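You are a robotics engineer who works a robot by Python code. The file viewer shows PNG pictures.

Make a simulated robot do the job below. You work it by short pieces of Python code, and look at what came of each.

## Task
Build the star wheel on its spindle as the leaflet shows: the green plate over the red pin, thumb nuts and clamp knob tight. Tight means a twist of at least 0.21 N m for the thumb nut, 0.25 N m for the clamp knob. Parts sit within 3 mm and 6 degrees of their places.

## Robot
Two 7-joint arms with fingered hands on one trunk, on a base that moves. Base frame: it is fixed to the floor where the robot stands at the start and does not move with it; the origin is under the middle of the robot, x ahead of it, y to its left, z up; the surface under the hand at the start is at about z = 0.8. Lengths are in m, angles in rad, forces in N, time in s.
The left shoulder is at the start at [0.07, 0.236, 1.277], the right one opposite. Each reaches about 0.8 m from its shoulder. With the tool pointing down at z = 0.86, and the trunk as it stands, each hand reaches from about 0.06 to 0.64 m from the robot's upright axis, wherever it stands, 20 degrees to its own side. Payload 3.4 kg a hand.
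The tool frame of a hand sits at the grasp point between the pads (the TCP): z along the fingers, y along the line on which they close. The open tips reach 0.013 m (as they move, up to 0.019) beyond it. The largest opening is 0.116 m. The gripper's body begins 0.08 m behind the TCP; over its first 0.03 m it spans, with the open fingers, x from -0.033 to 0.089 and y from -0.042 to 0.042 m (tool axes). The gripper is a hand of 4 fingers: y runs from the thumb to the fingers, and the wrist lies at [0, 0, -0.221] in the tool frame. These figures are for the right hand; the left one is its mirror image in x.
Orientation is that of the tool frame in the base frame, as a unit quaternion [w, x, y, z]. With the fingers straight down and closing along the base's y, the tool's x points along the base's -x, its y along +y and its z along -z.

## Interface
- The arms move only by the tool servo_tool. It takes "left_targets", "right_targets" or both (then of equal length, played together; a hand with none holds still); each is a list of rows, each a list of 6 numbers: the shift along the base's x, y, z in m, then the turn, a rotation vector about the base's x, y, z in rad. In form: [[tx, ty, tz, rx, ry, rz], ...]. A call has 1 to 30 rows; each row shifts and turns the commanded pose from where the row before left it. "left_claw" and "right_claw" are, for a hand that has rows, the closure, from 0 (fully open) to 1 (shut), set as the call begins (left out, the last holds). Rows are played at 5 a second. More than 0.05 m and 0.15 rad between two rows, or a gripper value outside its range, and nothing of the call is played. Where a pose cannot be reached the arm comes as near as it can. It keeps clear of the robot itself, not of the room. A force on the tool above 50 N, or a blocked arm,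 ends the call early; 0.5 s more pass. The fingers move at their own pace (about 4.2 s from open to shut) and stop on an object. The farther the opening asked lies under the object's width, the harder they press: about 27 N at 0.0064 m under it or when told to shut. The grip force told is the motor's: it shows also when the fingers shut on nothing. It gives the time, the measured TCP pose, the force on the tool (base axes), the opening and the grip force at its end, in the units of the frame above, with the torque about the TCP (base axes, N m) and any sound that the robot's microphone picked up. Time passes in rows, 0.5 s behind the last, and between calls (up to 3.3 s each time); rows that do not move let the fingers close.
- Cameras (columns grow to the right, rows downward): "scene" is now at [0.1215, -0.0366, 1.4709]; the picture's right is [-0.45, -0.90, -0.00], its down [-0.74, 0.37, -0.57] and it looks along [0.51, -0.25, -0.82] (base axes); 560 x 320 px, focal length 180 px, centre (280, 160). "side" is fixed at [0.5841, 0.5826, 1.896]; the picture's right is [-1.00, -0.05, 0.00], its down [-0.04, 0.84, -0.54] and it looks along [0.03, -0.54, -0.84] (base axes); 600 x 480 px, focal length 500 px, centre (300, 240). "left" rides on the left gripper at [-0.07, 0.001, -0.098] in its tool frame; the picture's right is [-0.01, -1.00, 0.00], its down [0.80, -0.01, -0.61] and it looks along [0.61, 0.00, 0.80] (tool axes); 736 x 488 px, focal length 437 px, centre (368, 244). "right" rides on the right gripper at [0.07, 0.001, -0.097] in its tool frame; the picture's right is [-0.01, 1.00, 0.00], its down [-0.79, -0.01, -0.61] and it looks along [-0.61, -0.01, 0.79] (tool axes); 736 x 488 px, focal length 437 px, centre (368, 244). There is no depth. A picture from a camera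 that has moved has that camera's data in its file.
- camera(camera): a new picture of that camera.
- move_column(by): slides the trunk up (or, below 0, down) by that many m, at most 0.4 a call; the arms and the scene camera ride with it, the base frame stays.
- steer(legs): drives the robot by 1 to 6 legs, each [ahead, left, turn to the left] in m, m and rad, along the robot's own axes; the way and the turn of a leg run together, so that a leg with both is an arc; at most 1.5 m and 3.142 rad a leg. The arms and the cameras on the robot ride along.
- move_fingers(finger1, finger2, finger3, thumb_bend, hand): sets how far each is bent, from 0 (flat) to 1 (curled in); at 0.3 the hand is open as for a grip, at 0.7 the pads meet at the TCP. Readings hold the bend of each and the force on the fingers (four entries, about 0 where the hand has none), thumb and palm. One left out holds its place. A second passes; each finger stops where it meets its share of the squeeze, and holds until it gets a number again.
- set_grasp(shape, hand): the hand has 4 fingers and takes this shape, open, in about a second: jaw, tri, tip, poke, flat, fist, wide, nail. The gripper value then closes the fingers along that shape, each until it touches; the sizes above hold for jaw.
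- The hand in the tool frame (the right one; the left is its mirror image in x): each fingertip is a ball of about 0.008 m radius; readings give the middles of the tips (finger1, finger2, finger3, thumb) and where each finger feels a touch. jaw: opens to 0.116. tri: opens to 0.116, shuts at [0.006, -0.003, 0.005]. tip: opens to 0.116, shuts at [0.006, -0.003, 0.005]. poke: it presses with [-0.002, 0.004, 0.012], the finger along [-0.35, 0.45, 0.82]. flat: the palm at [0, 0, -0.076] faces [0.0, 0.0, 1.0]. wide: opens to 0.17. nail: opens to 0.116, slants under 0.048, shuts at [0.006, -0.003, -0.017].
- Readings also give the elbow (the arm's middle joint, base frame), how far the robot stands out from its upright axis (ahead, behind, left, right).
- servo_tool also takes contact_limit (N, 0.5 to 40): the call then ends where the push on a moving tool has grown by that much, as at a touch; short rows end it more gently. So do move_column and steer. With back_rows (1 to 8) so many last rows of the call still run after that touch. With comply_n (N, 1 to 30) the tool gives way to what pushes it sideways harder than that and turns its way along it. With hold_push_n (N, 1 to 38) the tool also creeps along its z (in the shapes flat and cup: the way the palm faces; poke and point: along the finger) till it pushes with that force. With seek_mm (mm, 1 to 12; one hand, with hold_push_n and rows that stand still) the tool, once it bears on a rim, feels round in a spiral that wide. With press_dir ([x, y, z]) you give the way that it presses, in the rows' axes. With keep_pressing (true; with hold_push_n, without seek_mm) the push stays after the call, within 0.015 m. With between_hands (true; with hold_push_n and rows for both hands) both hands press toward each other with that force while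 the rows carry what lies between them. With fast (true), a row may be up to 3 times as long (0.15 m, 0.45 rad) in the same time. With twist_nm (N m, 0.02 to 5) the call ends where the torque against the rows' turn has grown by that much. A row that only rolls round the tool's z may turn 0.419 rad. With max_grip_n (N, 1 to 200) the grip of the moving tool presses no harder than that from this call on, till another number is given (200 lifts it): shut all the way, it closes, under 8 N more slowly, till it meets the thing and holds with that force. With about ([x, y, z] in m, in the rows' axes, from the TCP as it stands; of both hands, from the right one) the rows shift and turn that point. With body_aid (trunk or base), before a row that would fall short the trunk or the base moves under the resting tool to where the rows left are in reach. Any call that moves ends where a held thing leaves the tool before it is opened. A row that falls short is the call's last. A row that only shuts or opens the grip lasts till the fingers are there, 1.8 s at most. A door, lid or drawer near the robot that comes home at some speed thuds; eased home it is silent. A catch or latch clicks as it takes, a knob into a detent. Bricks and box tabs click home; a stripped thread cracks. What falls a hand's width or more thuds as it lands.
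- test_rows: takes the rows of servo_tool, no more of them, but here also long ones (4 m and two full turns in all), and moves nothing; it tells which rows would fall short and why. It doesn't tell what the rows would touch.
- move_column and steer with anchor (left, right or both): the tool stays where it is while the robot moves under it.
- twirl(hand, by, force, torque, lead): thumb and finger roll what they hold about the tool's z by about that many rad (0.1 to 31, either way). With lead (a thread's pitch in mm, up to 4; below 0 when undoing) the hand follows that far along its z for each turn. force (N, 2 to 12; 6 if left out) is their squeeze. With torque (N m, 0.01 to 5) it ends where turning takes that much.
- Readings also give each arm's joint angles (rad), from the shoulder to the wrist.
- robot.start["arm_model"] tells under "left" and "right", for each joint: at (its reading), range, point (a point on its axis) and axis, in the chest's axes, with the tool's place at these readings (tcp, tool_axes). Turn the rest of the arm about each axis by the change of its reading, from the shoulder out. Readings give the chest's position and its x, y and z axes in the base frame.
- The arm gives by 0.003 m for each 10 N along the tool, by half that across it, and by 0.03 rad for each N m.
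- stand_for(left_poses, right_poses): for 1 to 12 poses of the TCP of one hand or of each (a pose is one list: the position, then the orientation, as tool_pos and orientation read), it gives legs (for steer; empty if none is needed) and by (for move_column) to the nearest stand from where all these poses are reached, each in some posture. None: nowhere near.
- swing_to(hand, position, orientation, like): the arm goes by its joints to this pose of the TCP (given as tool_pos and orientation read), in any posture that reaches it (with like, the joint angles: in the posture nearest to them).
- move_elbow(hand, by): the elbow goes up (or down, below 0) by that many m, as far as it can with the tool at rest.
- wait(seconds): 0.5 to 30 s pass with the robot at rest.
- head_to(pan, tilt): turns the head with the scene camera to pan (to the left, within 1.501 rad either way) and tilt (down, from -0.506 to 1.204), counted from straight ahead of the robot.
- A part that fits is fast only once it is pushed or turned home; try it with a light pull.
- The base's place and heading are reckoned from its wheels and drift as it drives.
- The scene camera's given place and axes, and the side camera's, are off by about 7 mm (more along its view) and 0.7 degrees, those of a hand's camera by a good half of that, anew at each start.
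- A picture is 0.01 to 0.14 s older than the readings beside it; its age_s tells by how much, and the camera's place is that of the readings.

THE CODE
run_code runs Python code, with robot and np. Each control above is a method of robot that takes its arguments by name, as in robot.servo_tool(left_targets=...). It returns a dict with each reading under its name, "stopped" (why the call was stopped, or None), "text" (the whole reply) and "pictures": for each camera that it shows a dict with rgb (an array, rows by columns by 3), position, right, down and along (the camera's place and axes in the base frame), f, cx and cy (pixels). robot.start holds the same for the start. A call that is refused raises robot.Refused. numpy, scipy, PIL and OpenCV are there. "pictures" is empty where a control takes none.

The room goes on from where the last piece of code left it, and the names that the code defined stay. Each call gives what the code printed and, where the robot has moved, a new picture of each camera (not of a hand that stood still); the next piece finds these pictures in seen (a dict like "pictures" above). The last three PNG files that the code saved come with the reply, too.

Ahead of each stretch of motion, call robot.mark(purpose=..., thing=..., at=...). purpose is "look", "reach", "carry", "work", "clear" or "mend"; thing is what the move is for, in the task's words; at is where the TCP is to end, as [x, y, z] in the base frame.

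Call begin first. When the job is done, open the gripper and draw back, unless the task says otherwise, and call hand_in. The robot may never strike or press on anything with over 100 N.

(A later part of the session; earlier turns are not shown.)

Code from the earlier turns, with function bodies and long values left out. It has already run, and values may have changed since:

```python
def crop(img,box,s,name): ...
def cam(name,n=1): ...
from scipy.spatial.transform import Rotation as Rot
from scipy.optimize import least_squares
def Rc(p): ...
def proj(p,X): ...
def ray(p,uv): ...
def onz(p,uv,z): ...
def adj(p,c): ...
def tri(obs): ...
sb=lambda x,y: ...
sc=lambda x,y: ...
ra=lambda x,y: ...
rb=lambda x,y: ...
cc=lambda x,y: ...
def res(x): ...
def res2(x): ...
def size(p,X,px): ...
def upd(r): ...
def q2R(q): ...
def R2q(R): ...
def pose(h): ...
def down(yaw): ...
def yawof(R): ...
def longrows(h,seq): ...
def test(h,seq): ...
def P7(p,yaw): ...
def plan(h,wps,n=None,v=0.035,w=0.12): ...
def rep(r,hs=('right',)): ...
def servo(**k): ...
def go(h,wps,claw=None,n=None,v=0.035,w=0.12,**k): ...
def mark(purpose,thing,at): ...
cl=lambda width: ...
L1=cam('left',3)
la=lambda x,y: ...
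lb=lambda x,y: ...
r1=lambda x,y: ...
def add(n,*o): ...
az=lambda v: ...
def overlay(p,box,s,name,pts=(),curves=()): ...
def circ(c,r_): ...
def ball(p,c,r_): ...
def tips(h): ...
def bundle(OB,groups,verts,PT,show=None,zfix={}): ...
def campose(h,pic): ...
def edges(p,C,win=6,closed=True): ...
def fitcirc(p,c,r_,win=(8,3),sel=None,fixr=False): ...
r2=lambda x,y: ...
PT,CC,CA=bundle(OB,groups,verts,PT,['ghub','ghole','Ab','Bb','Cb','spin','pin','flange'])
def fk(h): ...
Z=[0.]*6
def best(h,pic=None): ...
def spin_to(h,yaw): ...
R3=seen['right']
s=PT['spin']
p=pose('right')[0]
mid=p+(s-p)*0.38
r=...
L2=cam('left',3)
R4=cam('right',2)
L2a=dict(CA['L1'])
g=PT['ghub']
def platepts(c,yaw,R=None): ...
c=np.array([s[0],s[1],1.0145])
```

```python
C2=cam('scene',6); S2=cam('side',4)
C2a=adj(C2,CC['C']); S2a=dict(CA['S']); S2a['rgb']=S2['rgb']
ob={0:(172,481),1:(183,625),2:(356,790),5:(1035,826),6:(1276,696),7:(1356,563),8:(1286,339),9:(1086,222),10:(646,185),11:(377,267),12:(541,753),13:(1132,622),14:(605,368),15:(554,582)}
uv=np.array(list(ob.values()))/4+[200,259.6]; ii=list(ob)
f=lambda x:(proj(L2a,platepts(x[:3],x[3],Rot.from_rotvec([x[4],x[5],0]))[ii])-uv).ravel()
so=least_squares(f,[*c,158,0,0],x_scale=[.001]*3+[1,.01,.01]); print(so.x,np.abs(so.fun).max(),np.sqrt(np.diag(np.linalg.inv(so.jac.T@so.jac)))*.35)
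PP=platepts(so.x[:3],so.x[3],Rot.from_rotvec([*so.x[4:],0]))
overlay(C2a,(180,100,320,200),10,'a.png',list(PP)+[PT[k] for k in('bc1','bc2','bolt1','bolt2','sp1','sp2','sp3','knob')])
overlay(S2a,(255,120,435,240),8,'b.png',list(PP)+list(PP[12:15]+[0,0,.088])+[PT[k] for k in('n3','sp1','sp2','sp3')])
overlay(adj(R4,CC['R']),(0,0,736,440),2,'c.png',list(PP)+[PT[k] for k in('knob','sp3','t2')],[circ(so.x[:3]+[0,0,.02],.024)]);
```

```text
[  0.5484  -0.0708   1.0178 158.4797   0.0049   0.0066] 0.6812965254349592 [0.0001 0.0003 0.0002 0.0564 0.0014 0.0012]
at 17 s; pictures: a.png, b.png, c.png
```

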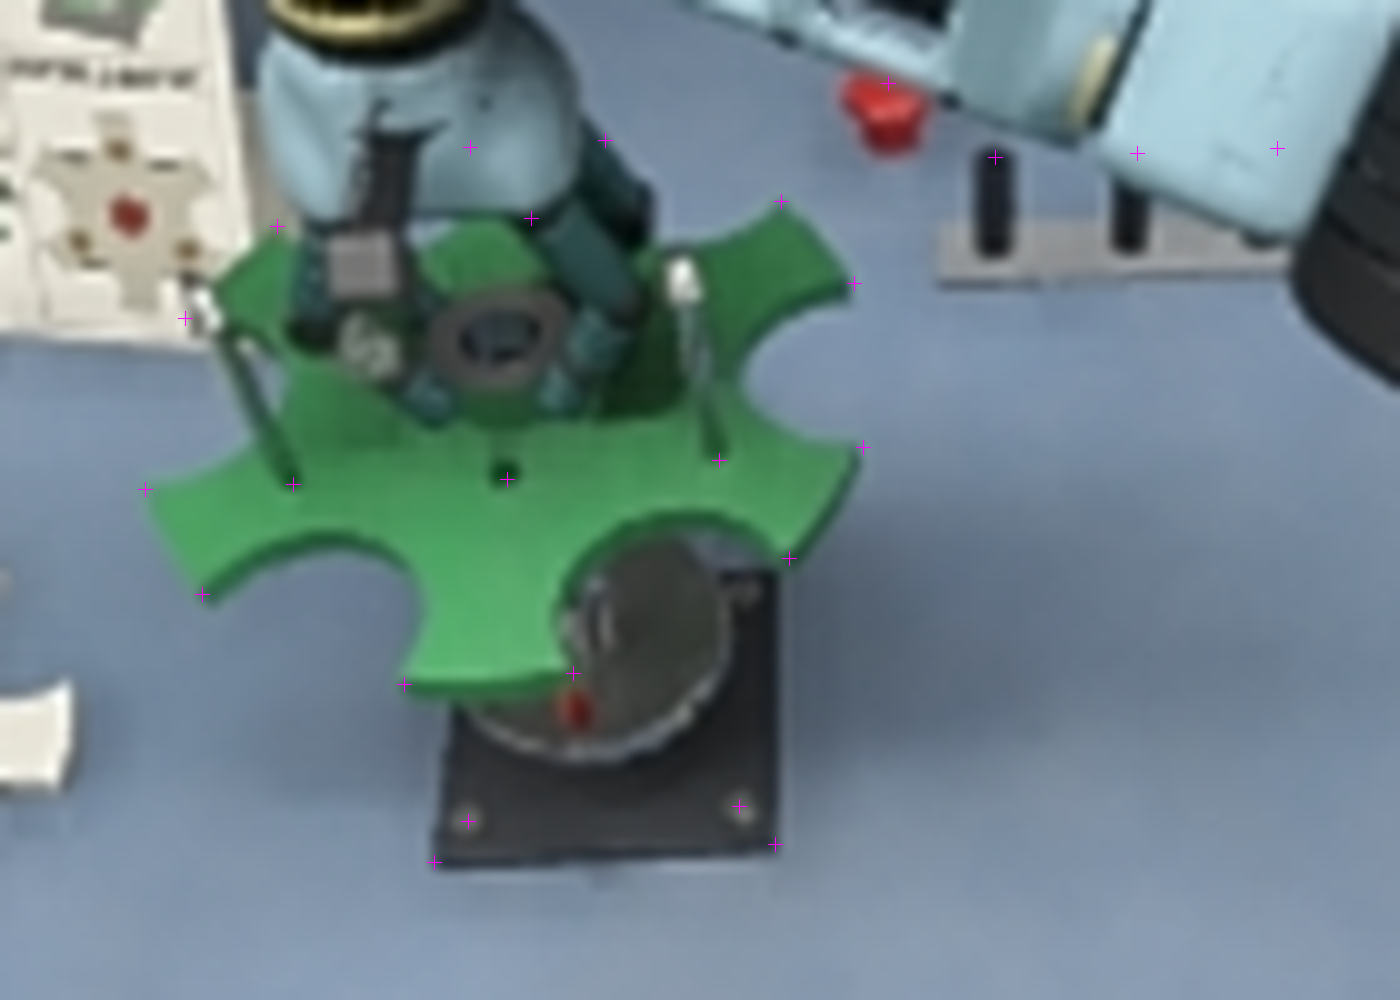

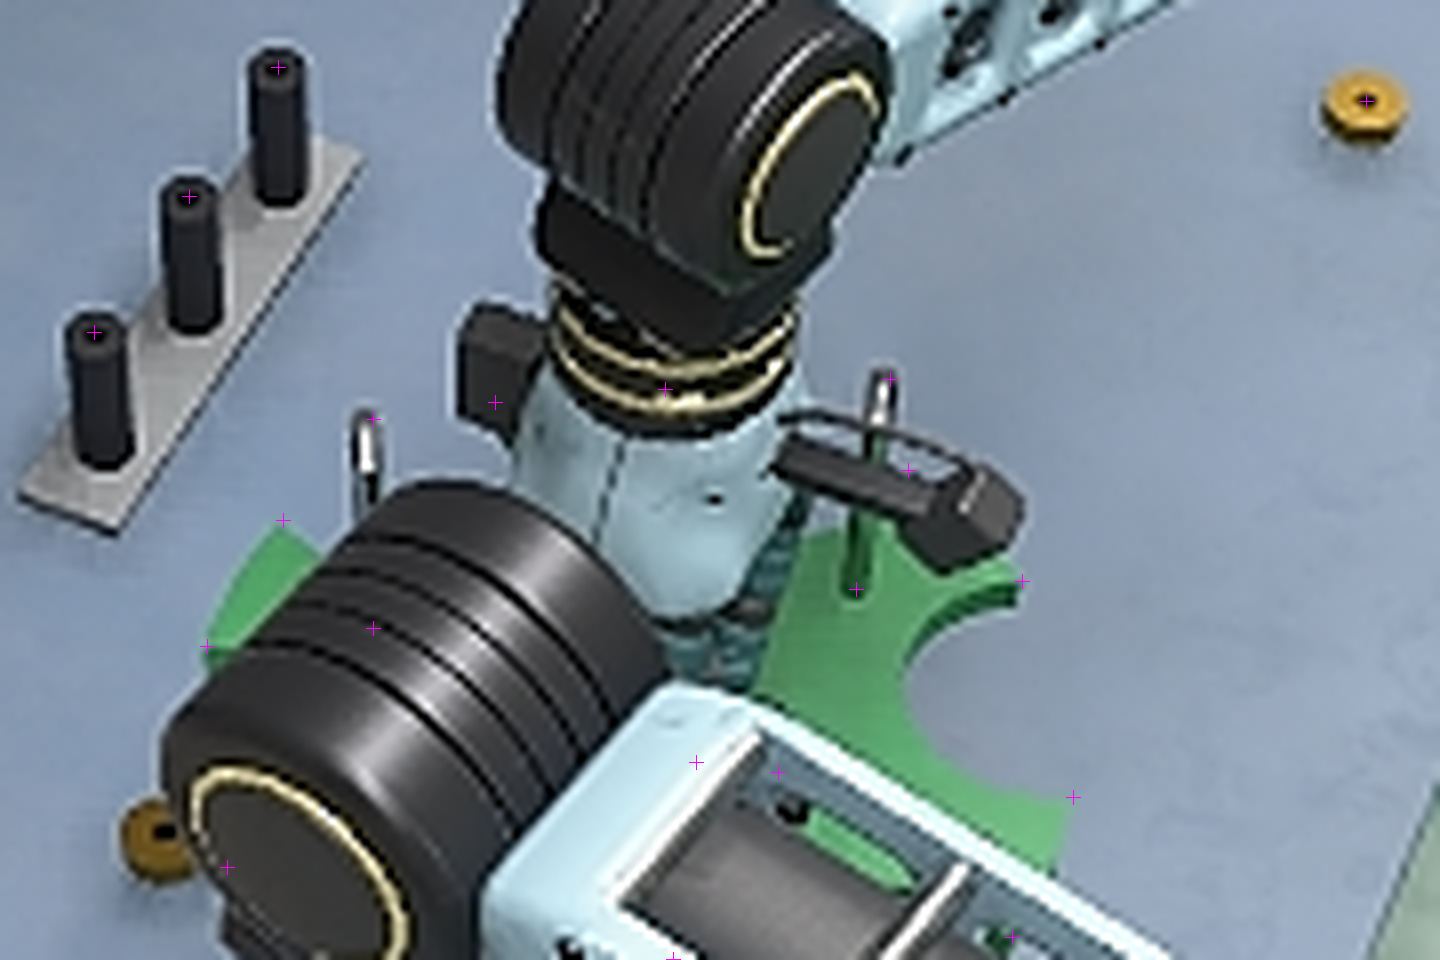

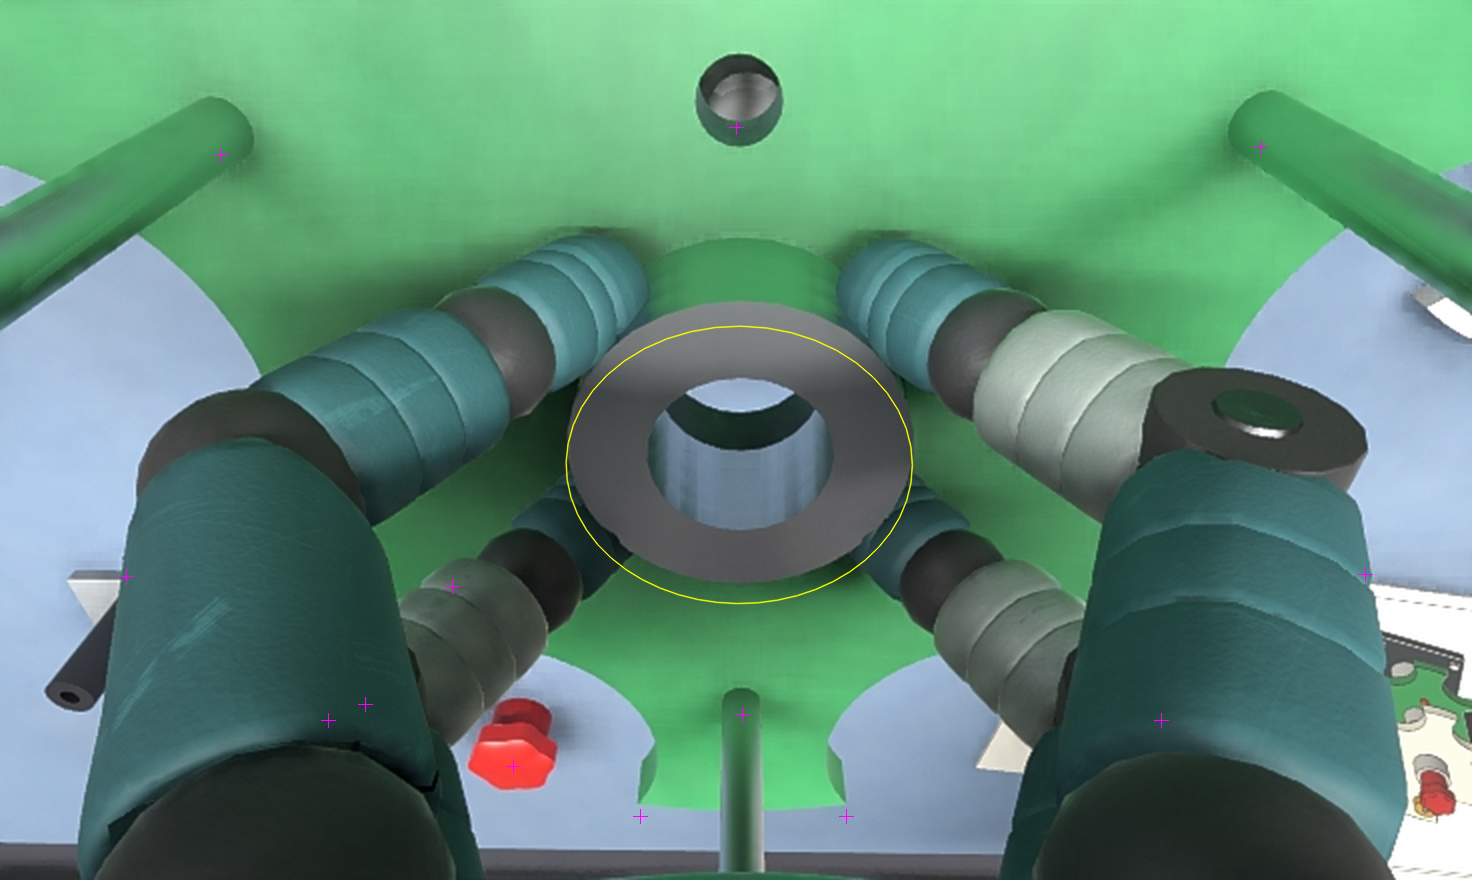

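```python
rows=[[0.0005,0.0028,-0.008,-0.003,-0.003,0]]+[[0,0,-0.012,0,0,0]]*8
r=servo(right_targets=rows,contact_limit=4)
```

```text
t 19.4 stopped: stopped in row 5 (right hand): the force on the tool changed by as much as was asked; the commanded pose now lies on the row's line, as far along as the tool got
right [ 0.55   -0.0665  0.9975] yaw 158.0 z [-0.0011 -0.0059] F [0.3, 0.3, -5.0] T [-0.01, -0.02, 0.01] w 0.0292 g 27.2 ff [25.1, 27.2, 28.4, 0.0, 22.5, 0.0]
   right_touch: [[0.0164, 0.0161, 0.0036], [-0.0172, 0.0185, 0.0047], [-0.0169, -0.0172, 0.0046], [0.016, -0.0174, 0.0027]] | right joints allow a turn about the tool's z of: [3.84, -2.618] | stopped in row 5 (right hand): the force on the tool changed by as much as was asked; the commanded pose now lies on the row's line, as far along as the tool got
at 19 s; pictures: scene, right, side
```

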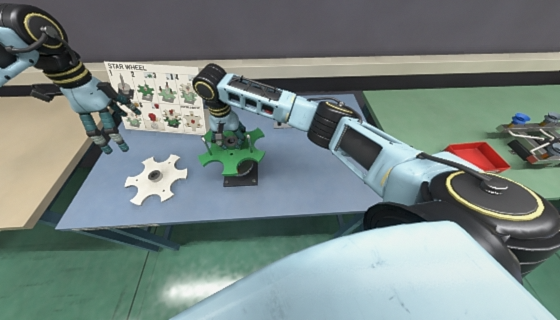

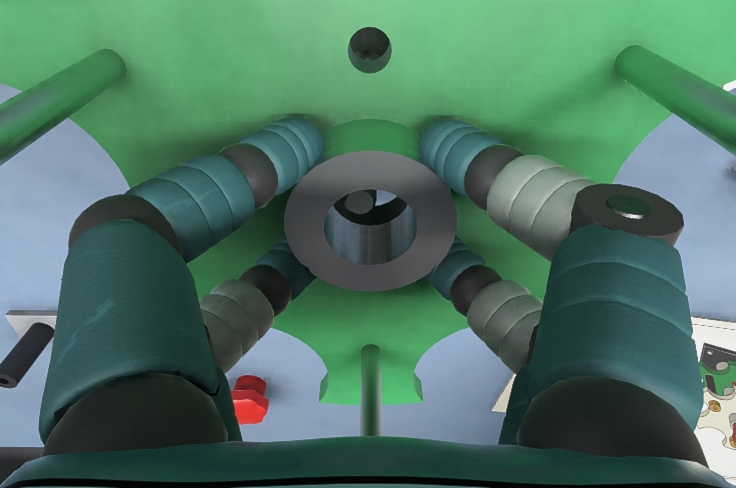

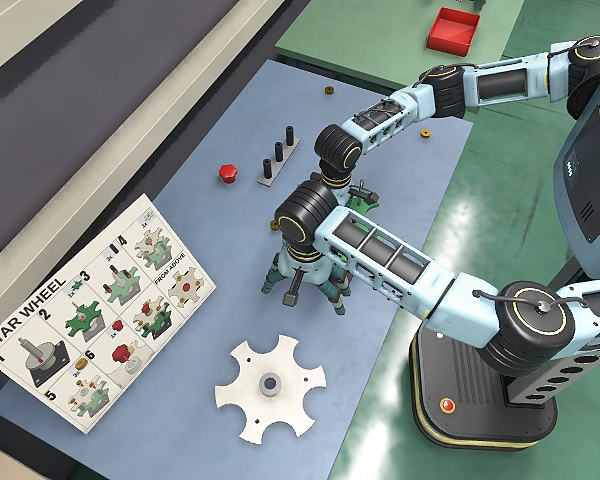

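```python
R5=cam('right',4); L3=cam('left',3)
R5a=adj(R5,CC['R']); pc=campose('right',R5)[0]; print(pc,fk('right')[0])
for z in (0,0.001,0.002):
    o=fitcirc(R5a,[pc[0],pc[1],pc[2]+z],.0242,(8,3)); print(o)
crop(np.clip((R5['rgb']/255.)**.6*255,0,255),(315,175,425,275),10,'a.png')
L3a=dict(CA['L1']); L3a['rgb']=L3['rgb']
overlay(L3a,(200,200,580,440),4,'b.png',list(platepts([s[0],s[1],.979],158.4))+[PT['pin'],PT['bolt1'],PT['bolt4'],PT['n2']],[circ([s[0],s[1],.999],.024)]);
```

```text
[ 0.5506 -0.0655  0.9965] [ 0.5491 -0.0649  0.9985]
(array([ 0.5501, -0.0663,  0.9965]), np.float64(0.024026372152186014), np.float64(0.05089774531195565))
(array([ 0.5494, -0.066 ,  0.9975]), np.float64(0.02378428481906362), np.float64(0.0485304943694323))
(array([ 0.5487, -0.0657,  0.9985]), np.float64(0.023543613759401155), np.float64(0.054783761737387665))
at 19 s; pictures: a.png, b.png
```

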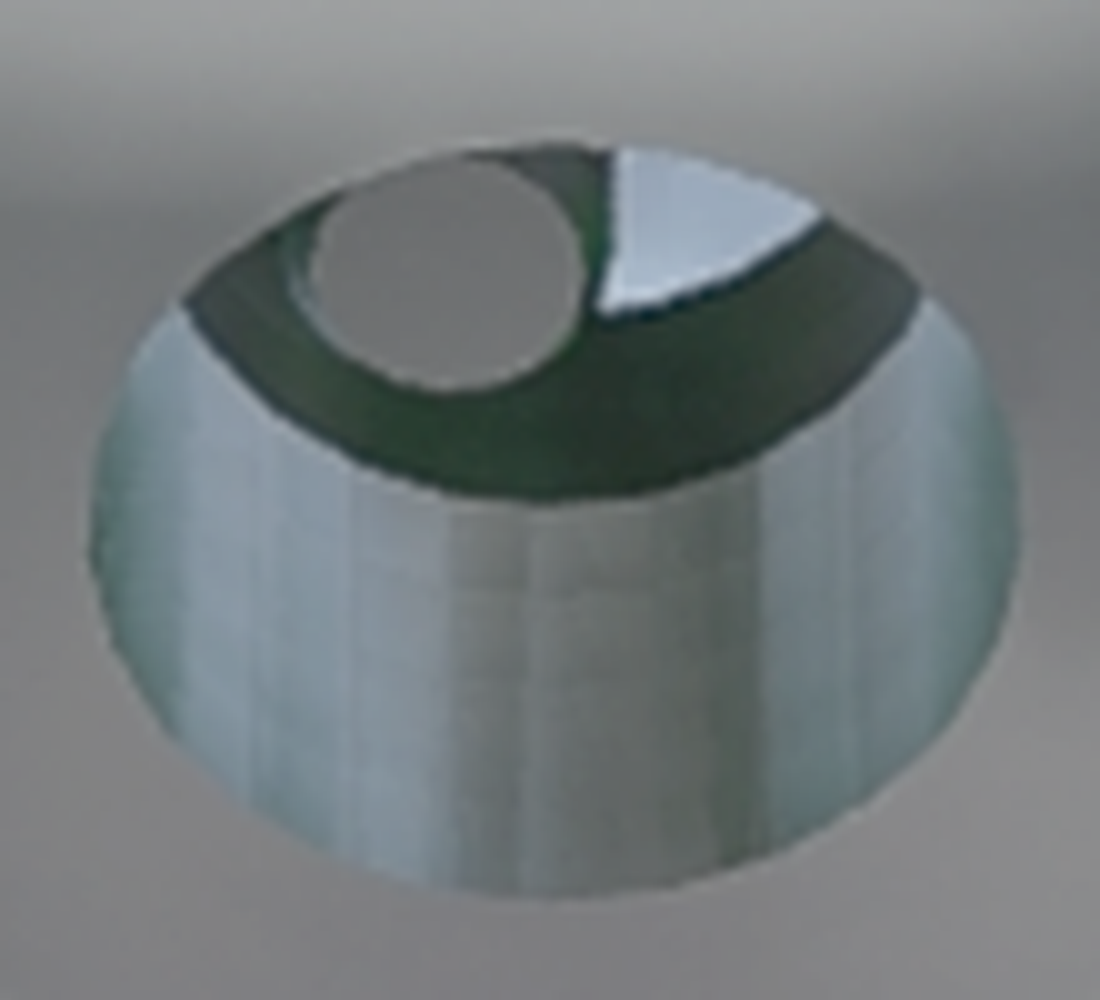

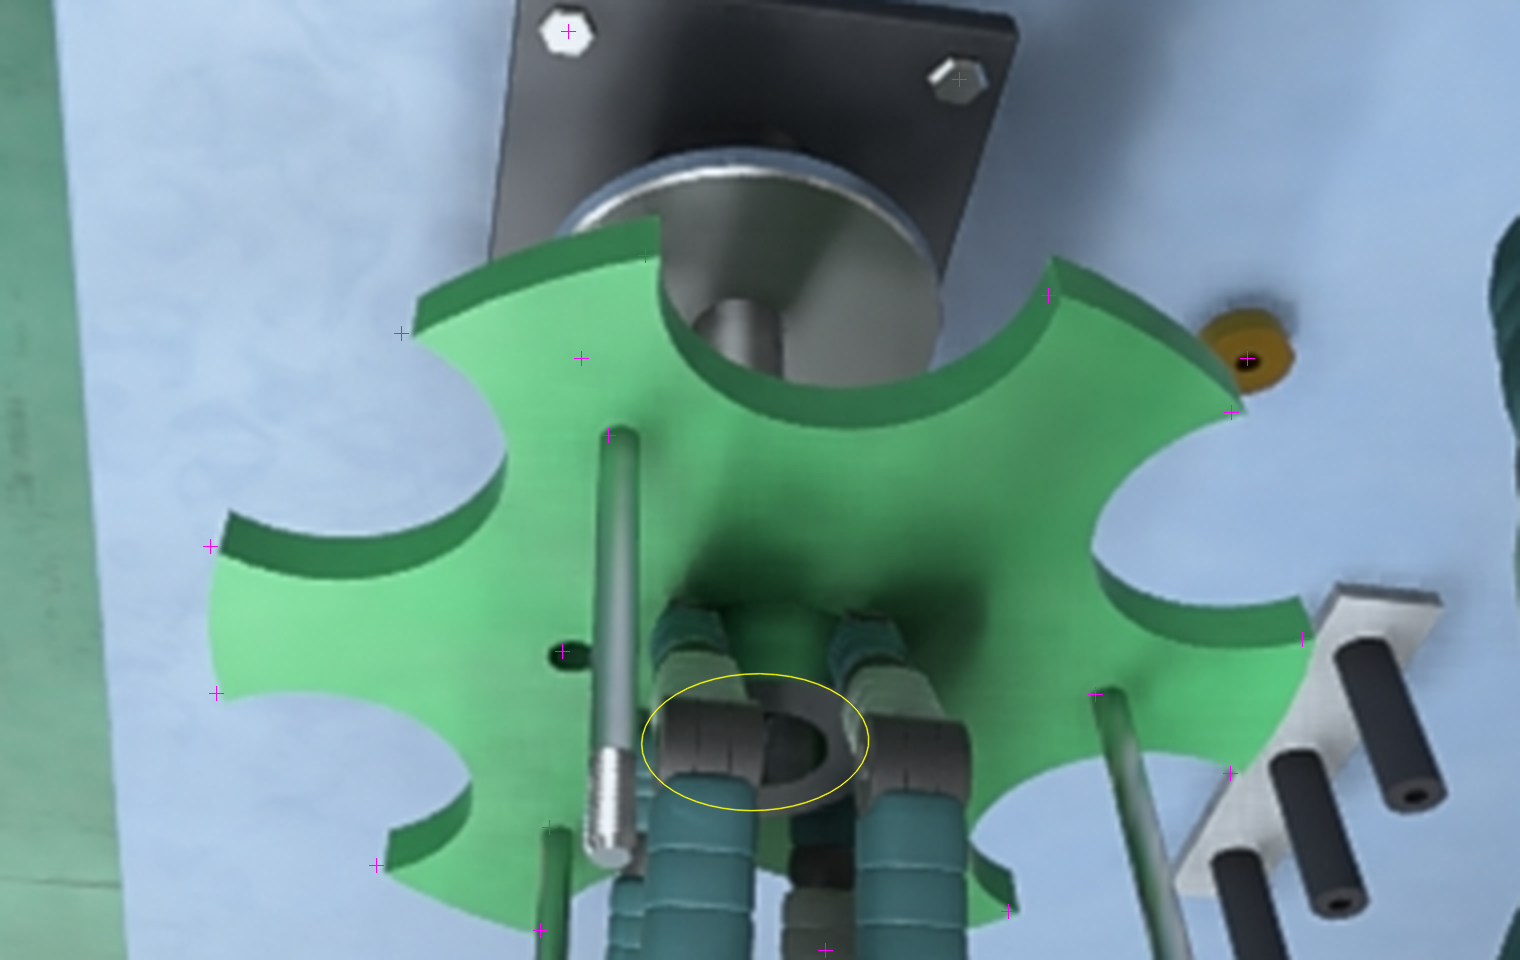

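```python
o=fitcirc(R5a,pc,.0242,(8,3)); t=onz(R5a,(359.8,202.5),pc[2]-0.0085); print(t-o[0])
d=(np.array([-0.0032,-0.00205])+(t-o[0])[:2])/2
r=servo(right_targets=[[d[0]/2,d[1]/2,0.001,0,0,0],[d[0]/2,d[1]/2,0,0,0,0]])
R6=cam('right',3); R6a=adj(R6,CC['R']); pc=campose('right',R6)[0]; print(pc)
o=fitcirc(R6a,pc,.0242,(8,3))
R6a['rgb']=np.clip((R6['rgb']/255.)**.6*255,0,255).astype(np.uint8)
overlay(R6a,(315,175,425,275),10,'a.png',[o[0]-[0,0,.009]],[circ(o[0]-[0,0,.009],.004),circ(o[0],.0128),circ(o[0]-[0,0,.02],.0128),circ(o[0]-[0,0,.03],.0128)]);
```

```text
[-0.0045 -0.0015 -0.0085]
t 20.5 stopped: None
right [ 0.5464 -0.0684  0.9978] yaw 158.0 z [ 0.0012 -0.0043] F [-0.9, -0.4, -6.8] T [-0.01, 0.02, -0.01] w 0.029 g 26.9 ff [24.0, 26.9, 28.8, 0.0, 24.4, 0.1]
   right_touch: [[0.0161, 0.0167, 0.0038], [-0.0169, 0.018, 0.0037], [-0.0171, -0.0169, 0.0044], [0.0157, -0.0166, 0.0035]] | right joints allow a turn about the tool's z of: [3.665, -2.618]
[ 0.5452 -0.0671  0.9984]
at 20 s; pictures: scene, right, side, a.png
```

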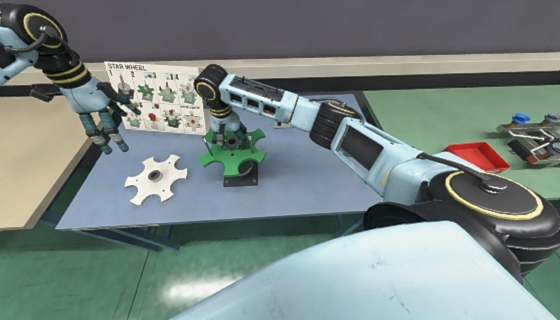

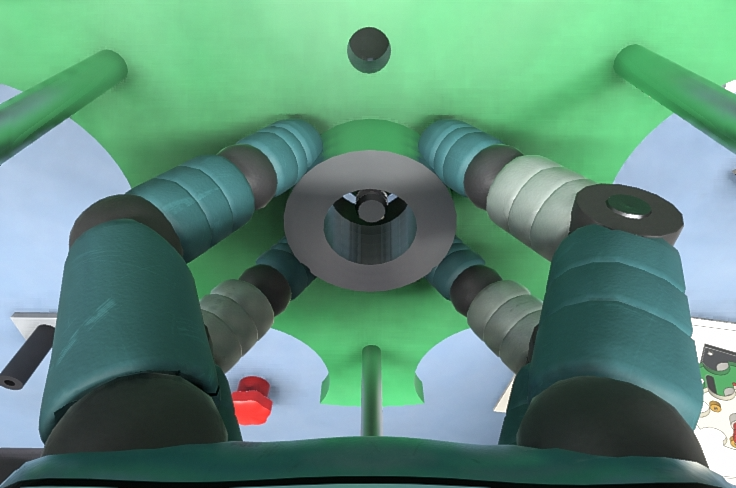

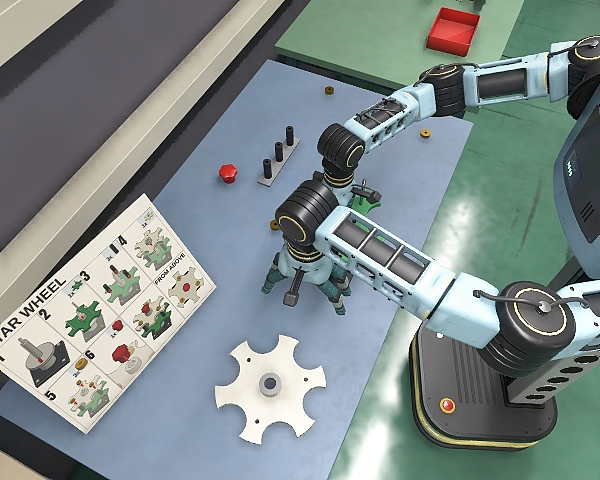

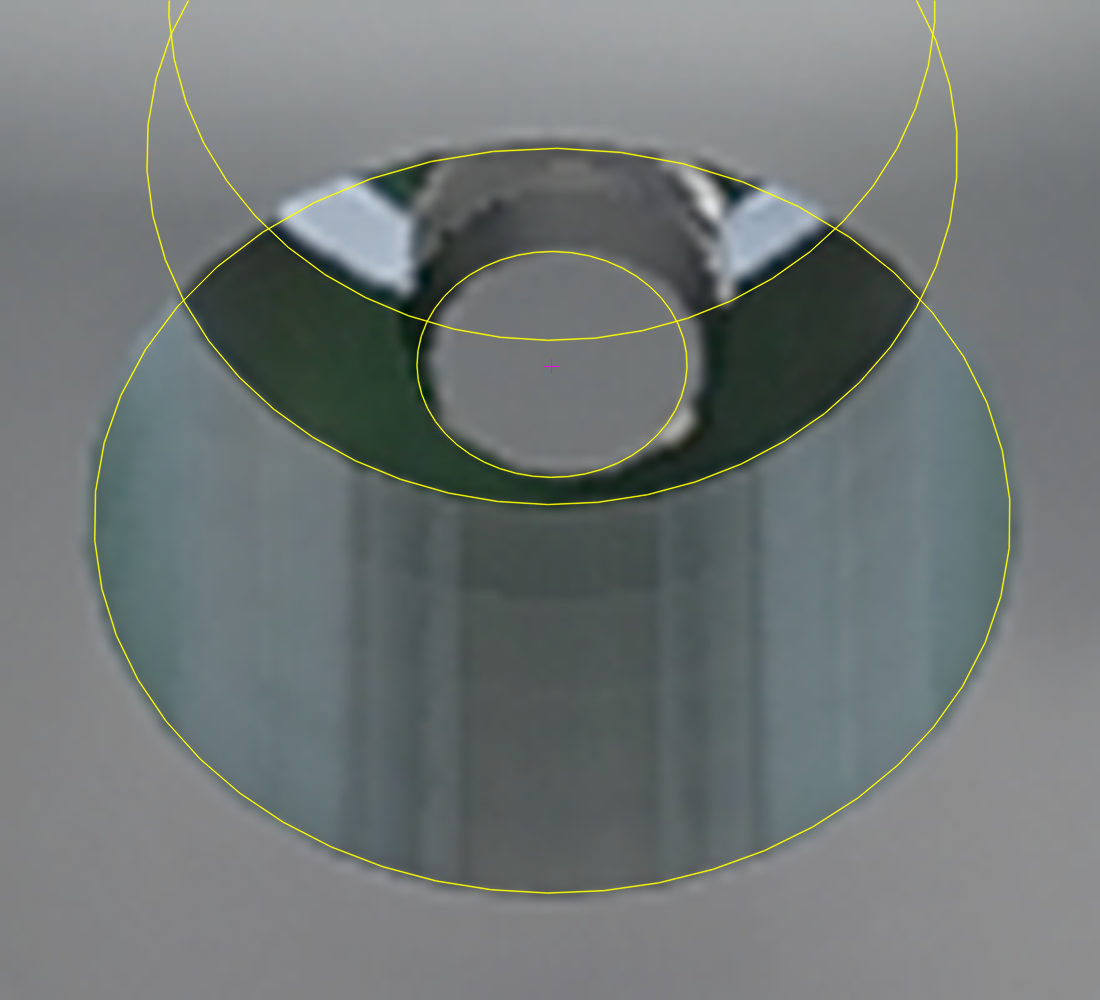

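```python
r=servo(right_targets=[[0.0001,0.0003,-0.004,0,0,0]]+[[0,0,-0.0138,0,0,0]]*5,contact_limit=5)
R7=cam('right',3); R7a=adj(R7,CC['R']); pc=campose('right',R7)[0]; print(pc)
crop(R7['rgb'],(330,10,410,90),10,'a.png')
```

```text
t 24.1 stopped: None
right [ 0.5459 -0.0676  0.9256] yaw 158.1 z [-0.0008 -0.0039] F [0.4, 0.0, -6.2] T [0.0, 0.01, -0.02] w 0.029 g 27.0 ff [24.5, 27.7, 29.7, 0.0, 24.6, 0.0]
   right_touch: [[0.0163, 0.0177, 0.0044], [-0.0167, 0.0178, 0.0043], [-0.0172, -0.0167, 0.0042], [0.0157, -0.0169, 0.0036]] | right joints allow a turn about the tool's z of: [3.84, -2.618]
[ 0.5456 -0.067   0.9255]
at 24 s; pictures: scene, right, side, a.png
```

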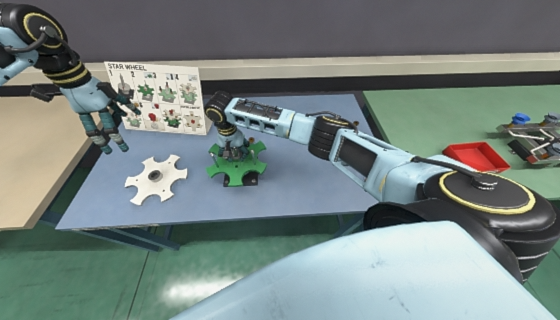

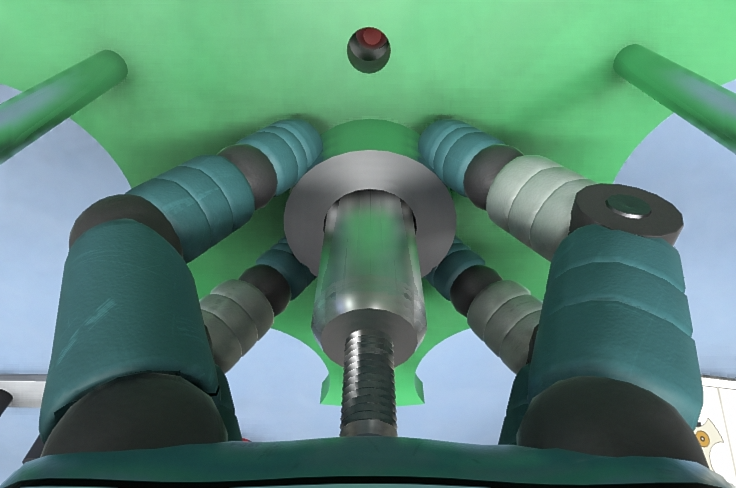

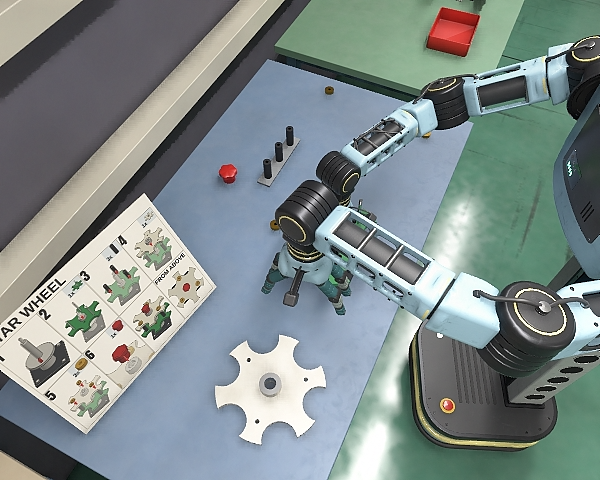

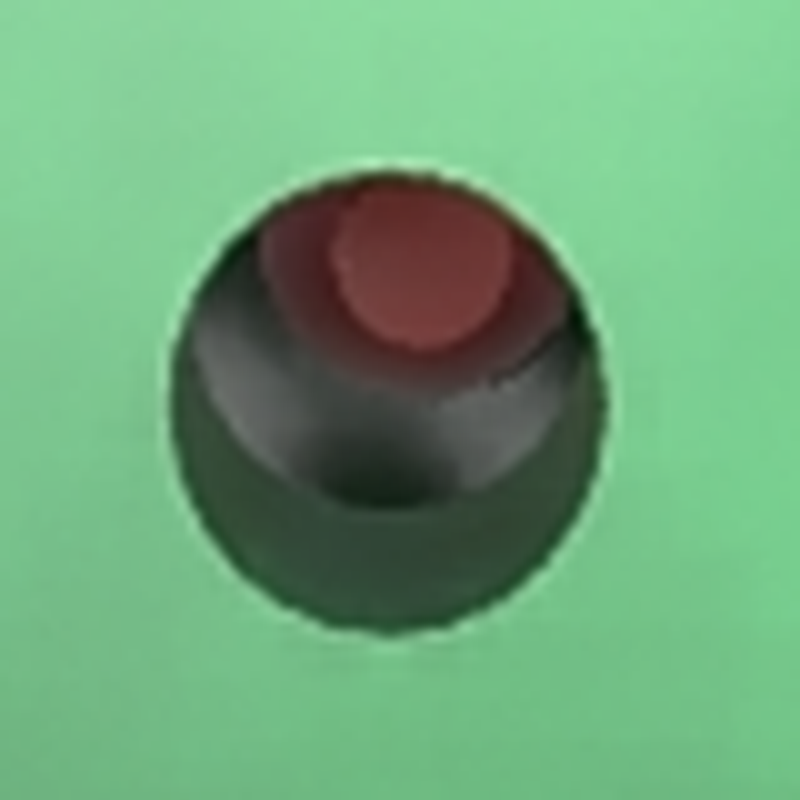

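```python
r=servo(right_targets=[[0,0,-0.005,0,0,-0.024]]+[[0,0,-0.003,0,0,0]]*8,contact_limit=4)
R8=cam('right',3); print(campose('right',R8)[0])
crop(R8['rgb'],(330,10,410,90),10,'a.png')
```

```text
t 25.4 stopped: stopped in row 4 (right hand): the force on the tool changed by as much as was asked; the commanded pose now lies on the row's line, as far along as the tool got
right [ 0.5468 -0.0672  0.9174] yaw 156.5 z [ 0.0007 -0.0063] F [2.8, -1.3, -7.1] T [0.02, -0.03, -0.02] w 0.0288 g 26.8 ff [23.9, 28.2, 30.0, 0.1, 23.9, 0.1]
   right_touch: [[0.0156, 0.0168, 0.0041], [-0.0172, 0.0176, 0.0049], [-0.0173, -0.0165, 0.0038], [0.0146, -0.0171, 0.004]] | right joints allow a turn about the tool's z of: [3.84, -2.618] | stopped in row 4 (right hand): the force on the tool changed by as much as was asked; the commanded pose now lies on the row's line, as far along as the tool got
[ 0.5452 -0.0678  0.9179]
at 25 s; pictures: scene, right, side, a.png
```

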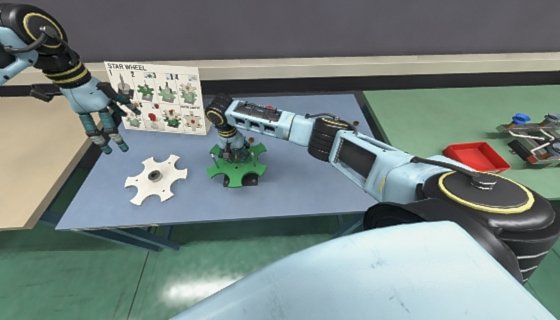

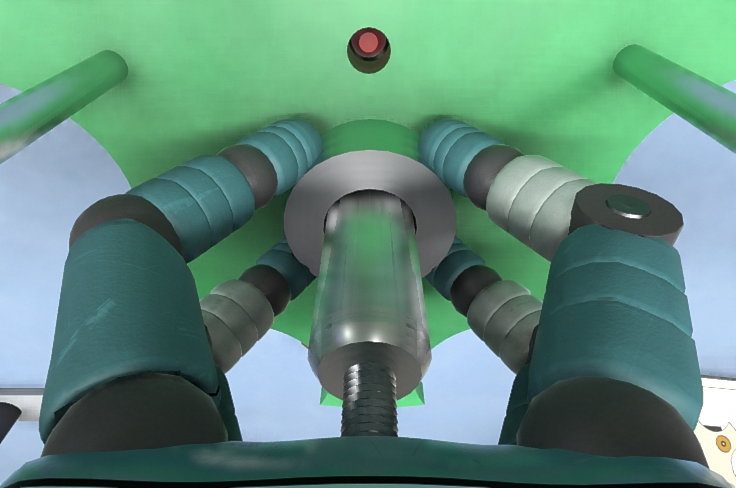

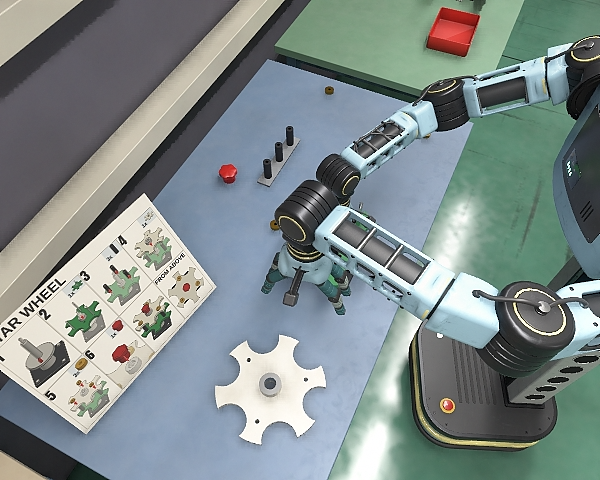

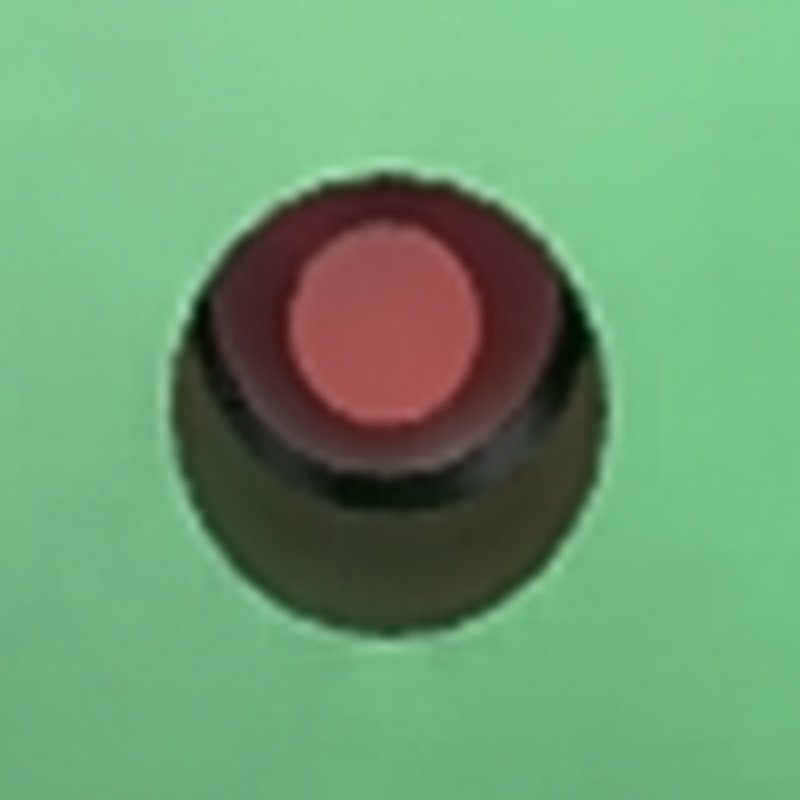

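```python
r=servo(right_targets=[[0.0006,-0.0003,-0.002,0,0,0]]+[[0,0,-0.0025,0,0,0]]*8,contact_limit=6)
R8=cam('right',3); print(campose('right',R8)[0])
crop(R8['rgb'],(330,10,410,90),10,'a.png')
```

```text
t 27.0 stopped: stopped in row 5 (right hand): the force on the tool changed by as much as was asked; the commanded pose now lies on the row's line, as far along as the tool got
right [ 0.5456 -0.0672  0.9107] yaw 156.5 z [ 0.0011 -0.0043] F [3.1, -0.6, -5.8] T [-0.02, -0.06, 0.03] w 0.0288 g 27.8 ff [24.0, 28.5, 29.8, 0.1, 23.9, 2.9]
   right_touch: [[0.0163, 0.0163, 0.0038], [-0.0171, 0.0184, 0.0041], [-0.0161, -0.0172, 0.0034], [0.0146, -0.0163, 0.0042]] | right joints allow a turn about the tool's z of: [3.84, -2.618] | stopped in row 5 (right hand): the force on the tool changed by as much as was asked; the commanded pose now lies on the row's line, as far along as the tool got
[ 0.5457 -0.068   0.9117]
at 27 s; pictures: scene, right, side, a.png
```

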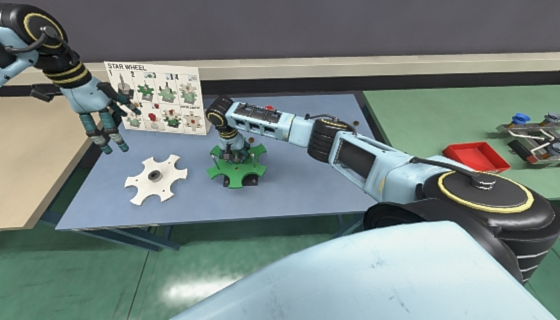

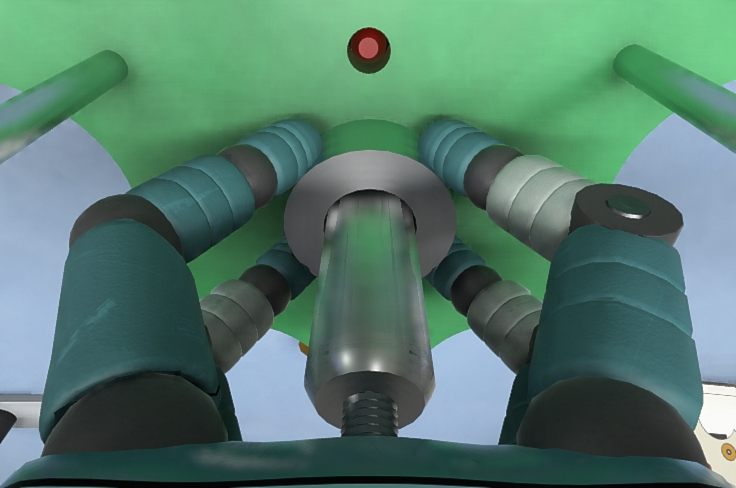

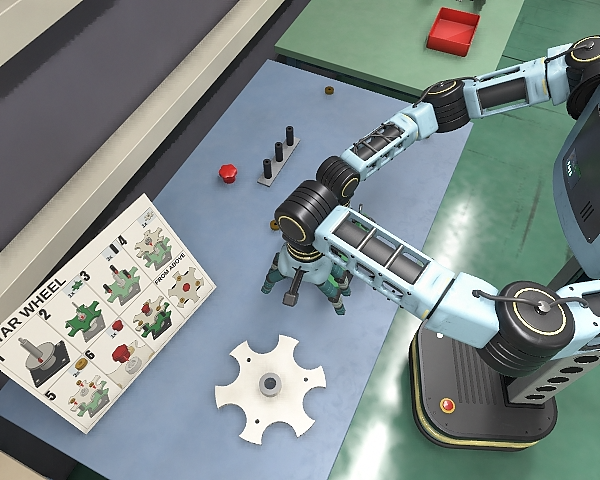

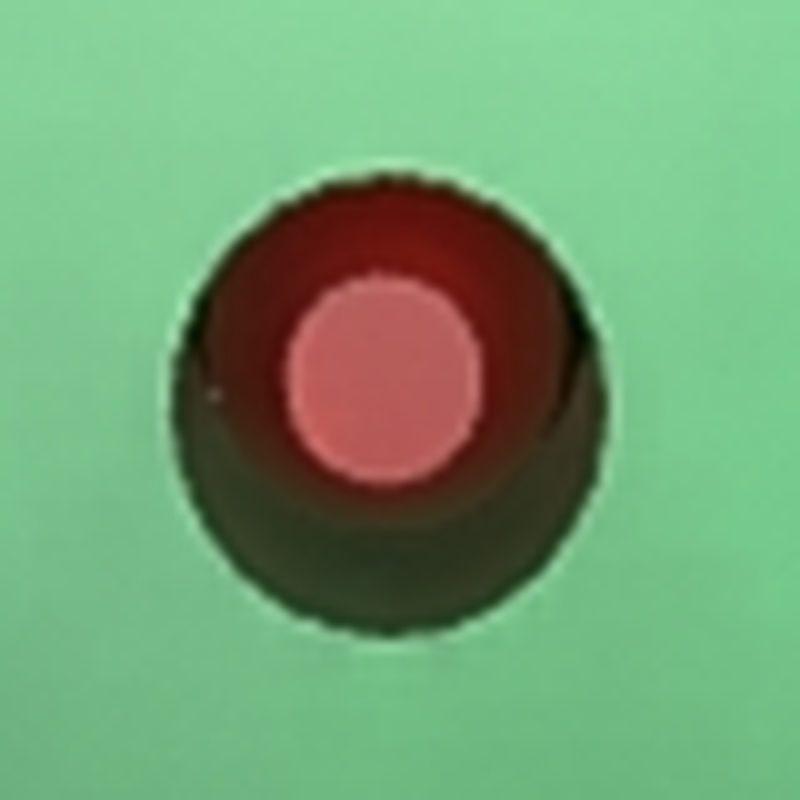

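```python
mark('clear','green plate',[0.546,-0.068,1.03])
r=servo(right_targets=[Z]*3,right_claw=cl(0.052))
R9=cam('right',3); L4=cam('left',3)
L4a=dict(CA['L1']); L4a['rgb']=L4['rgb']
PP=platepts([s[0],s[1],.877],157)
overlay(L4a,(230,150,550,420),4,'b.png',list(PP)+list(PP[12:15]+[0,0,.088])+[PT['pin'],PT['bolt1'],PT['bolt4'],PT['n2'],PT['spin']],[circ([s[0],s[1],.897],.024)]);
```

```text
t 28.6 stopped: None
right [ 0.5448 -0.0678  0.9109] yaw 156.5 z [ 0.0011 -0.0043] F [-0.8, -0.9, 1.0] T [0.01, -0.04, 0.04] w 0.0515 g 0.1 ff [0.1, 0.0, 0.0, 0.0, 0.1, 1.5]
   left_mean force: [-0.17, 0.07, 0.18] | right_mean force: [0.89, -0.25, 0.01] | right joints allow a turn about the tool's z of: [3.84, -2.618]
at 29 s; pictures: scene, right, side, b.png
```

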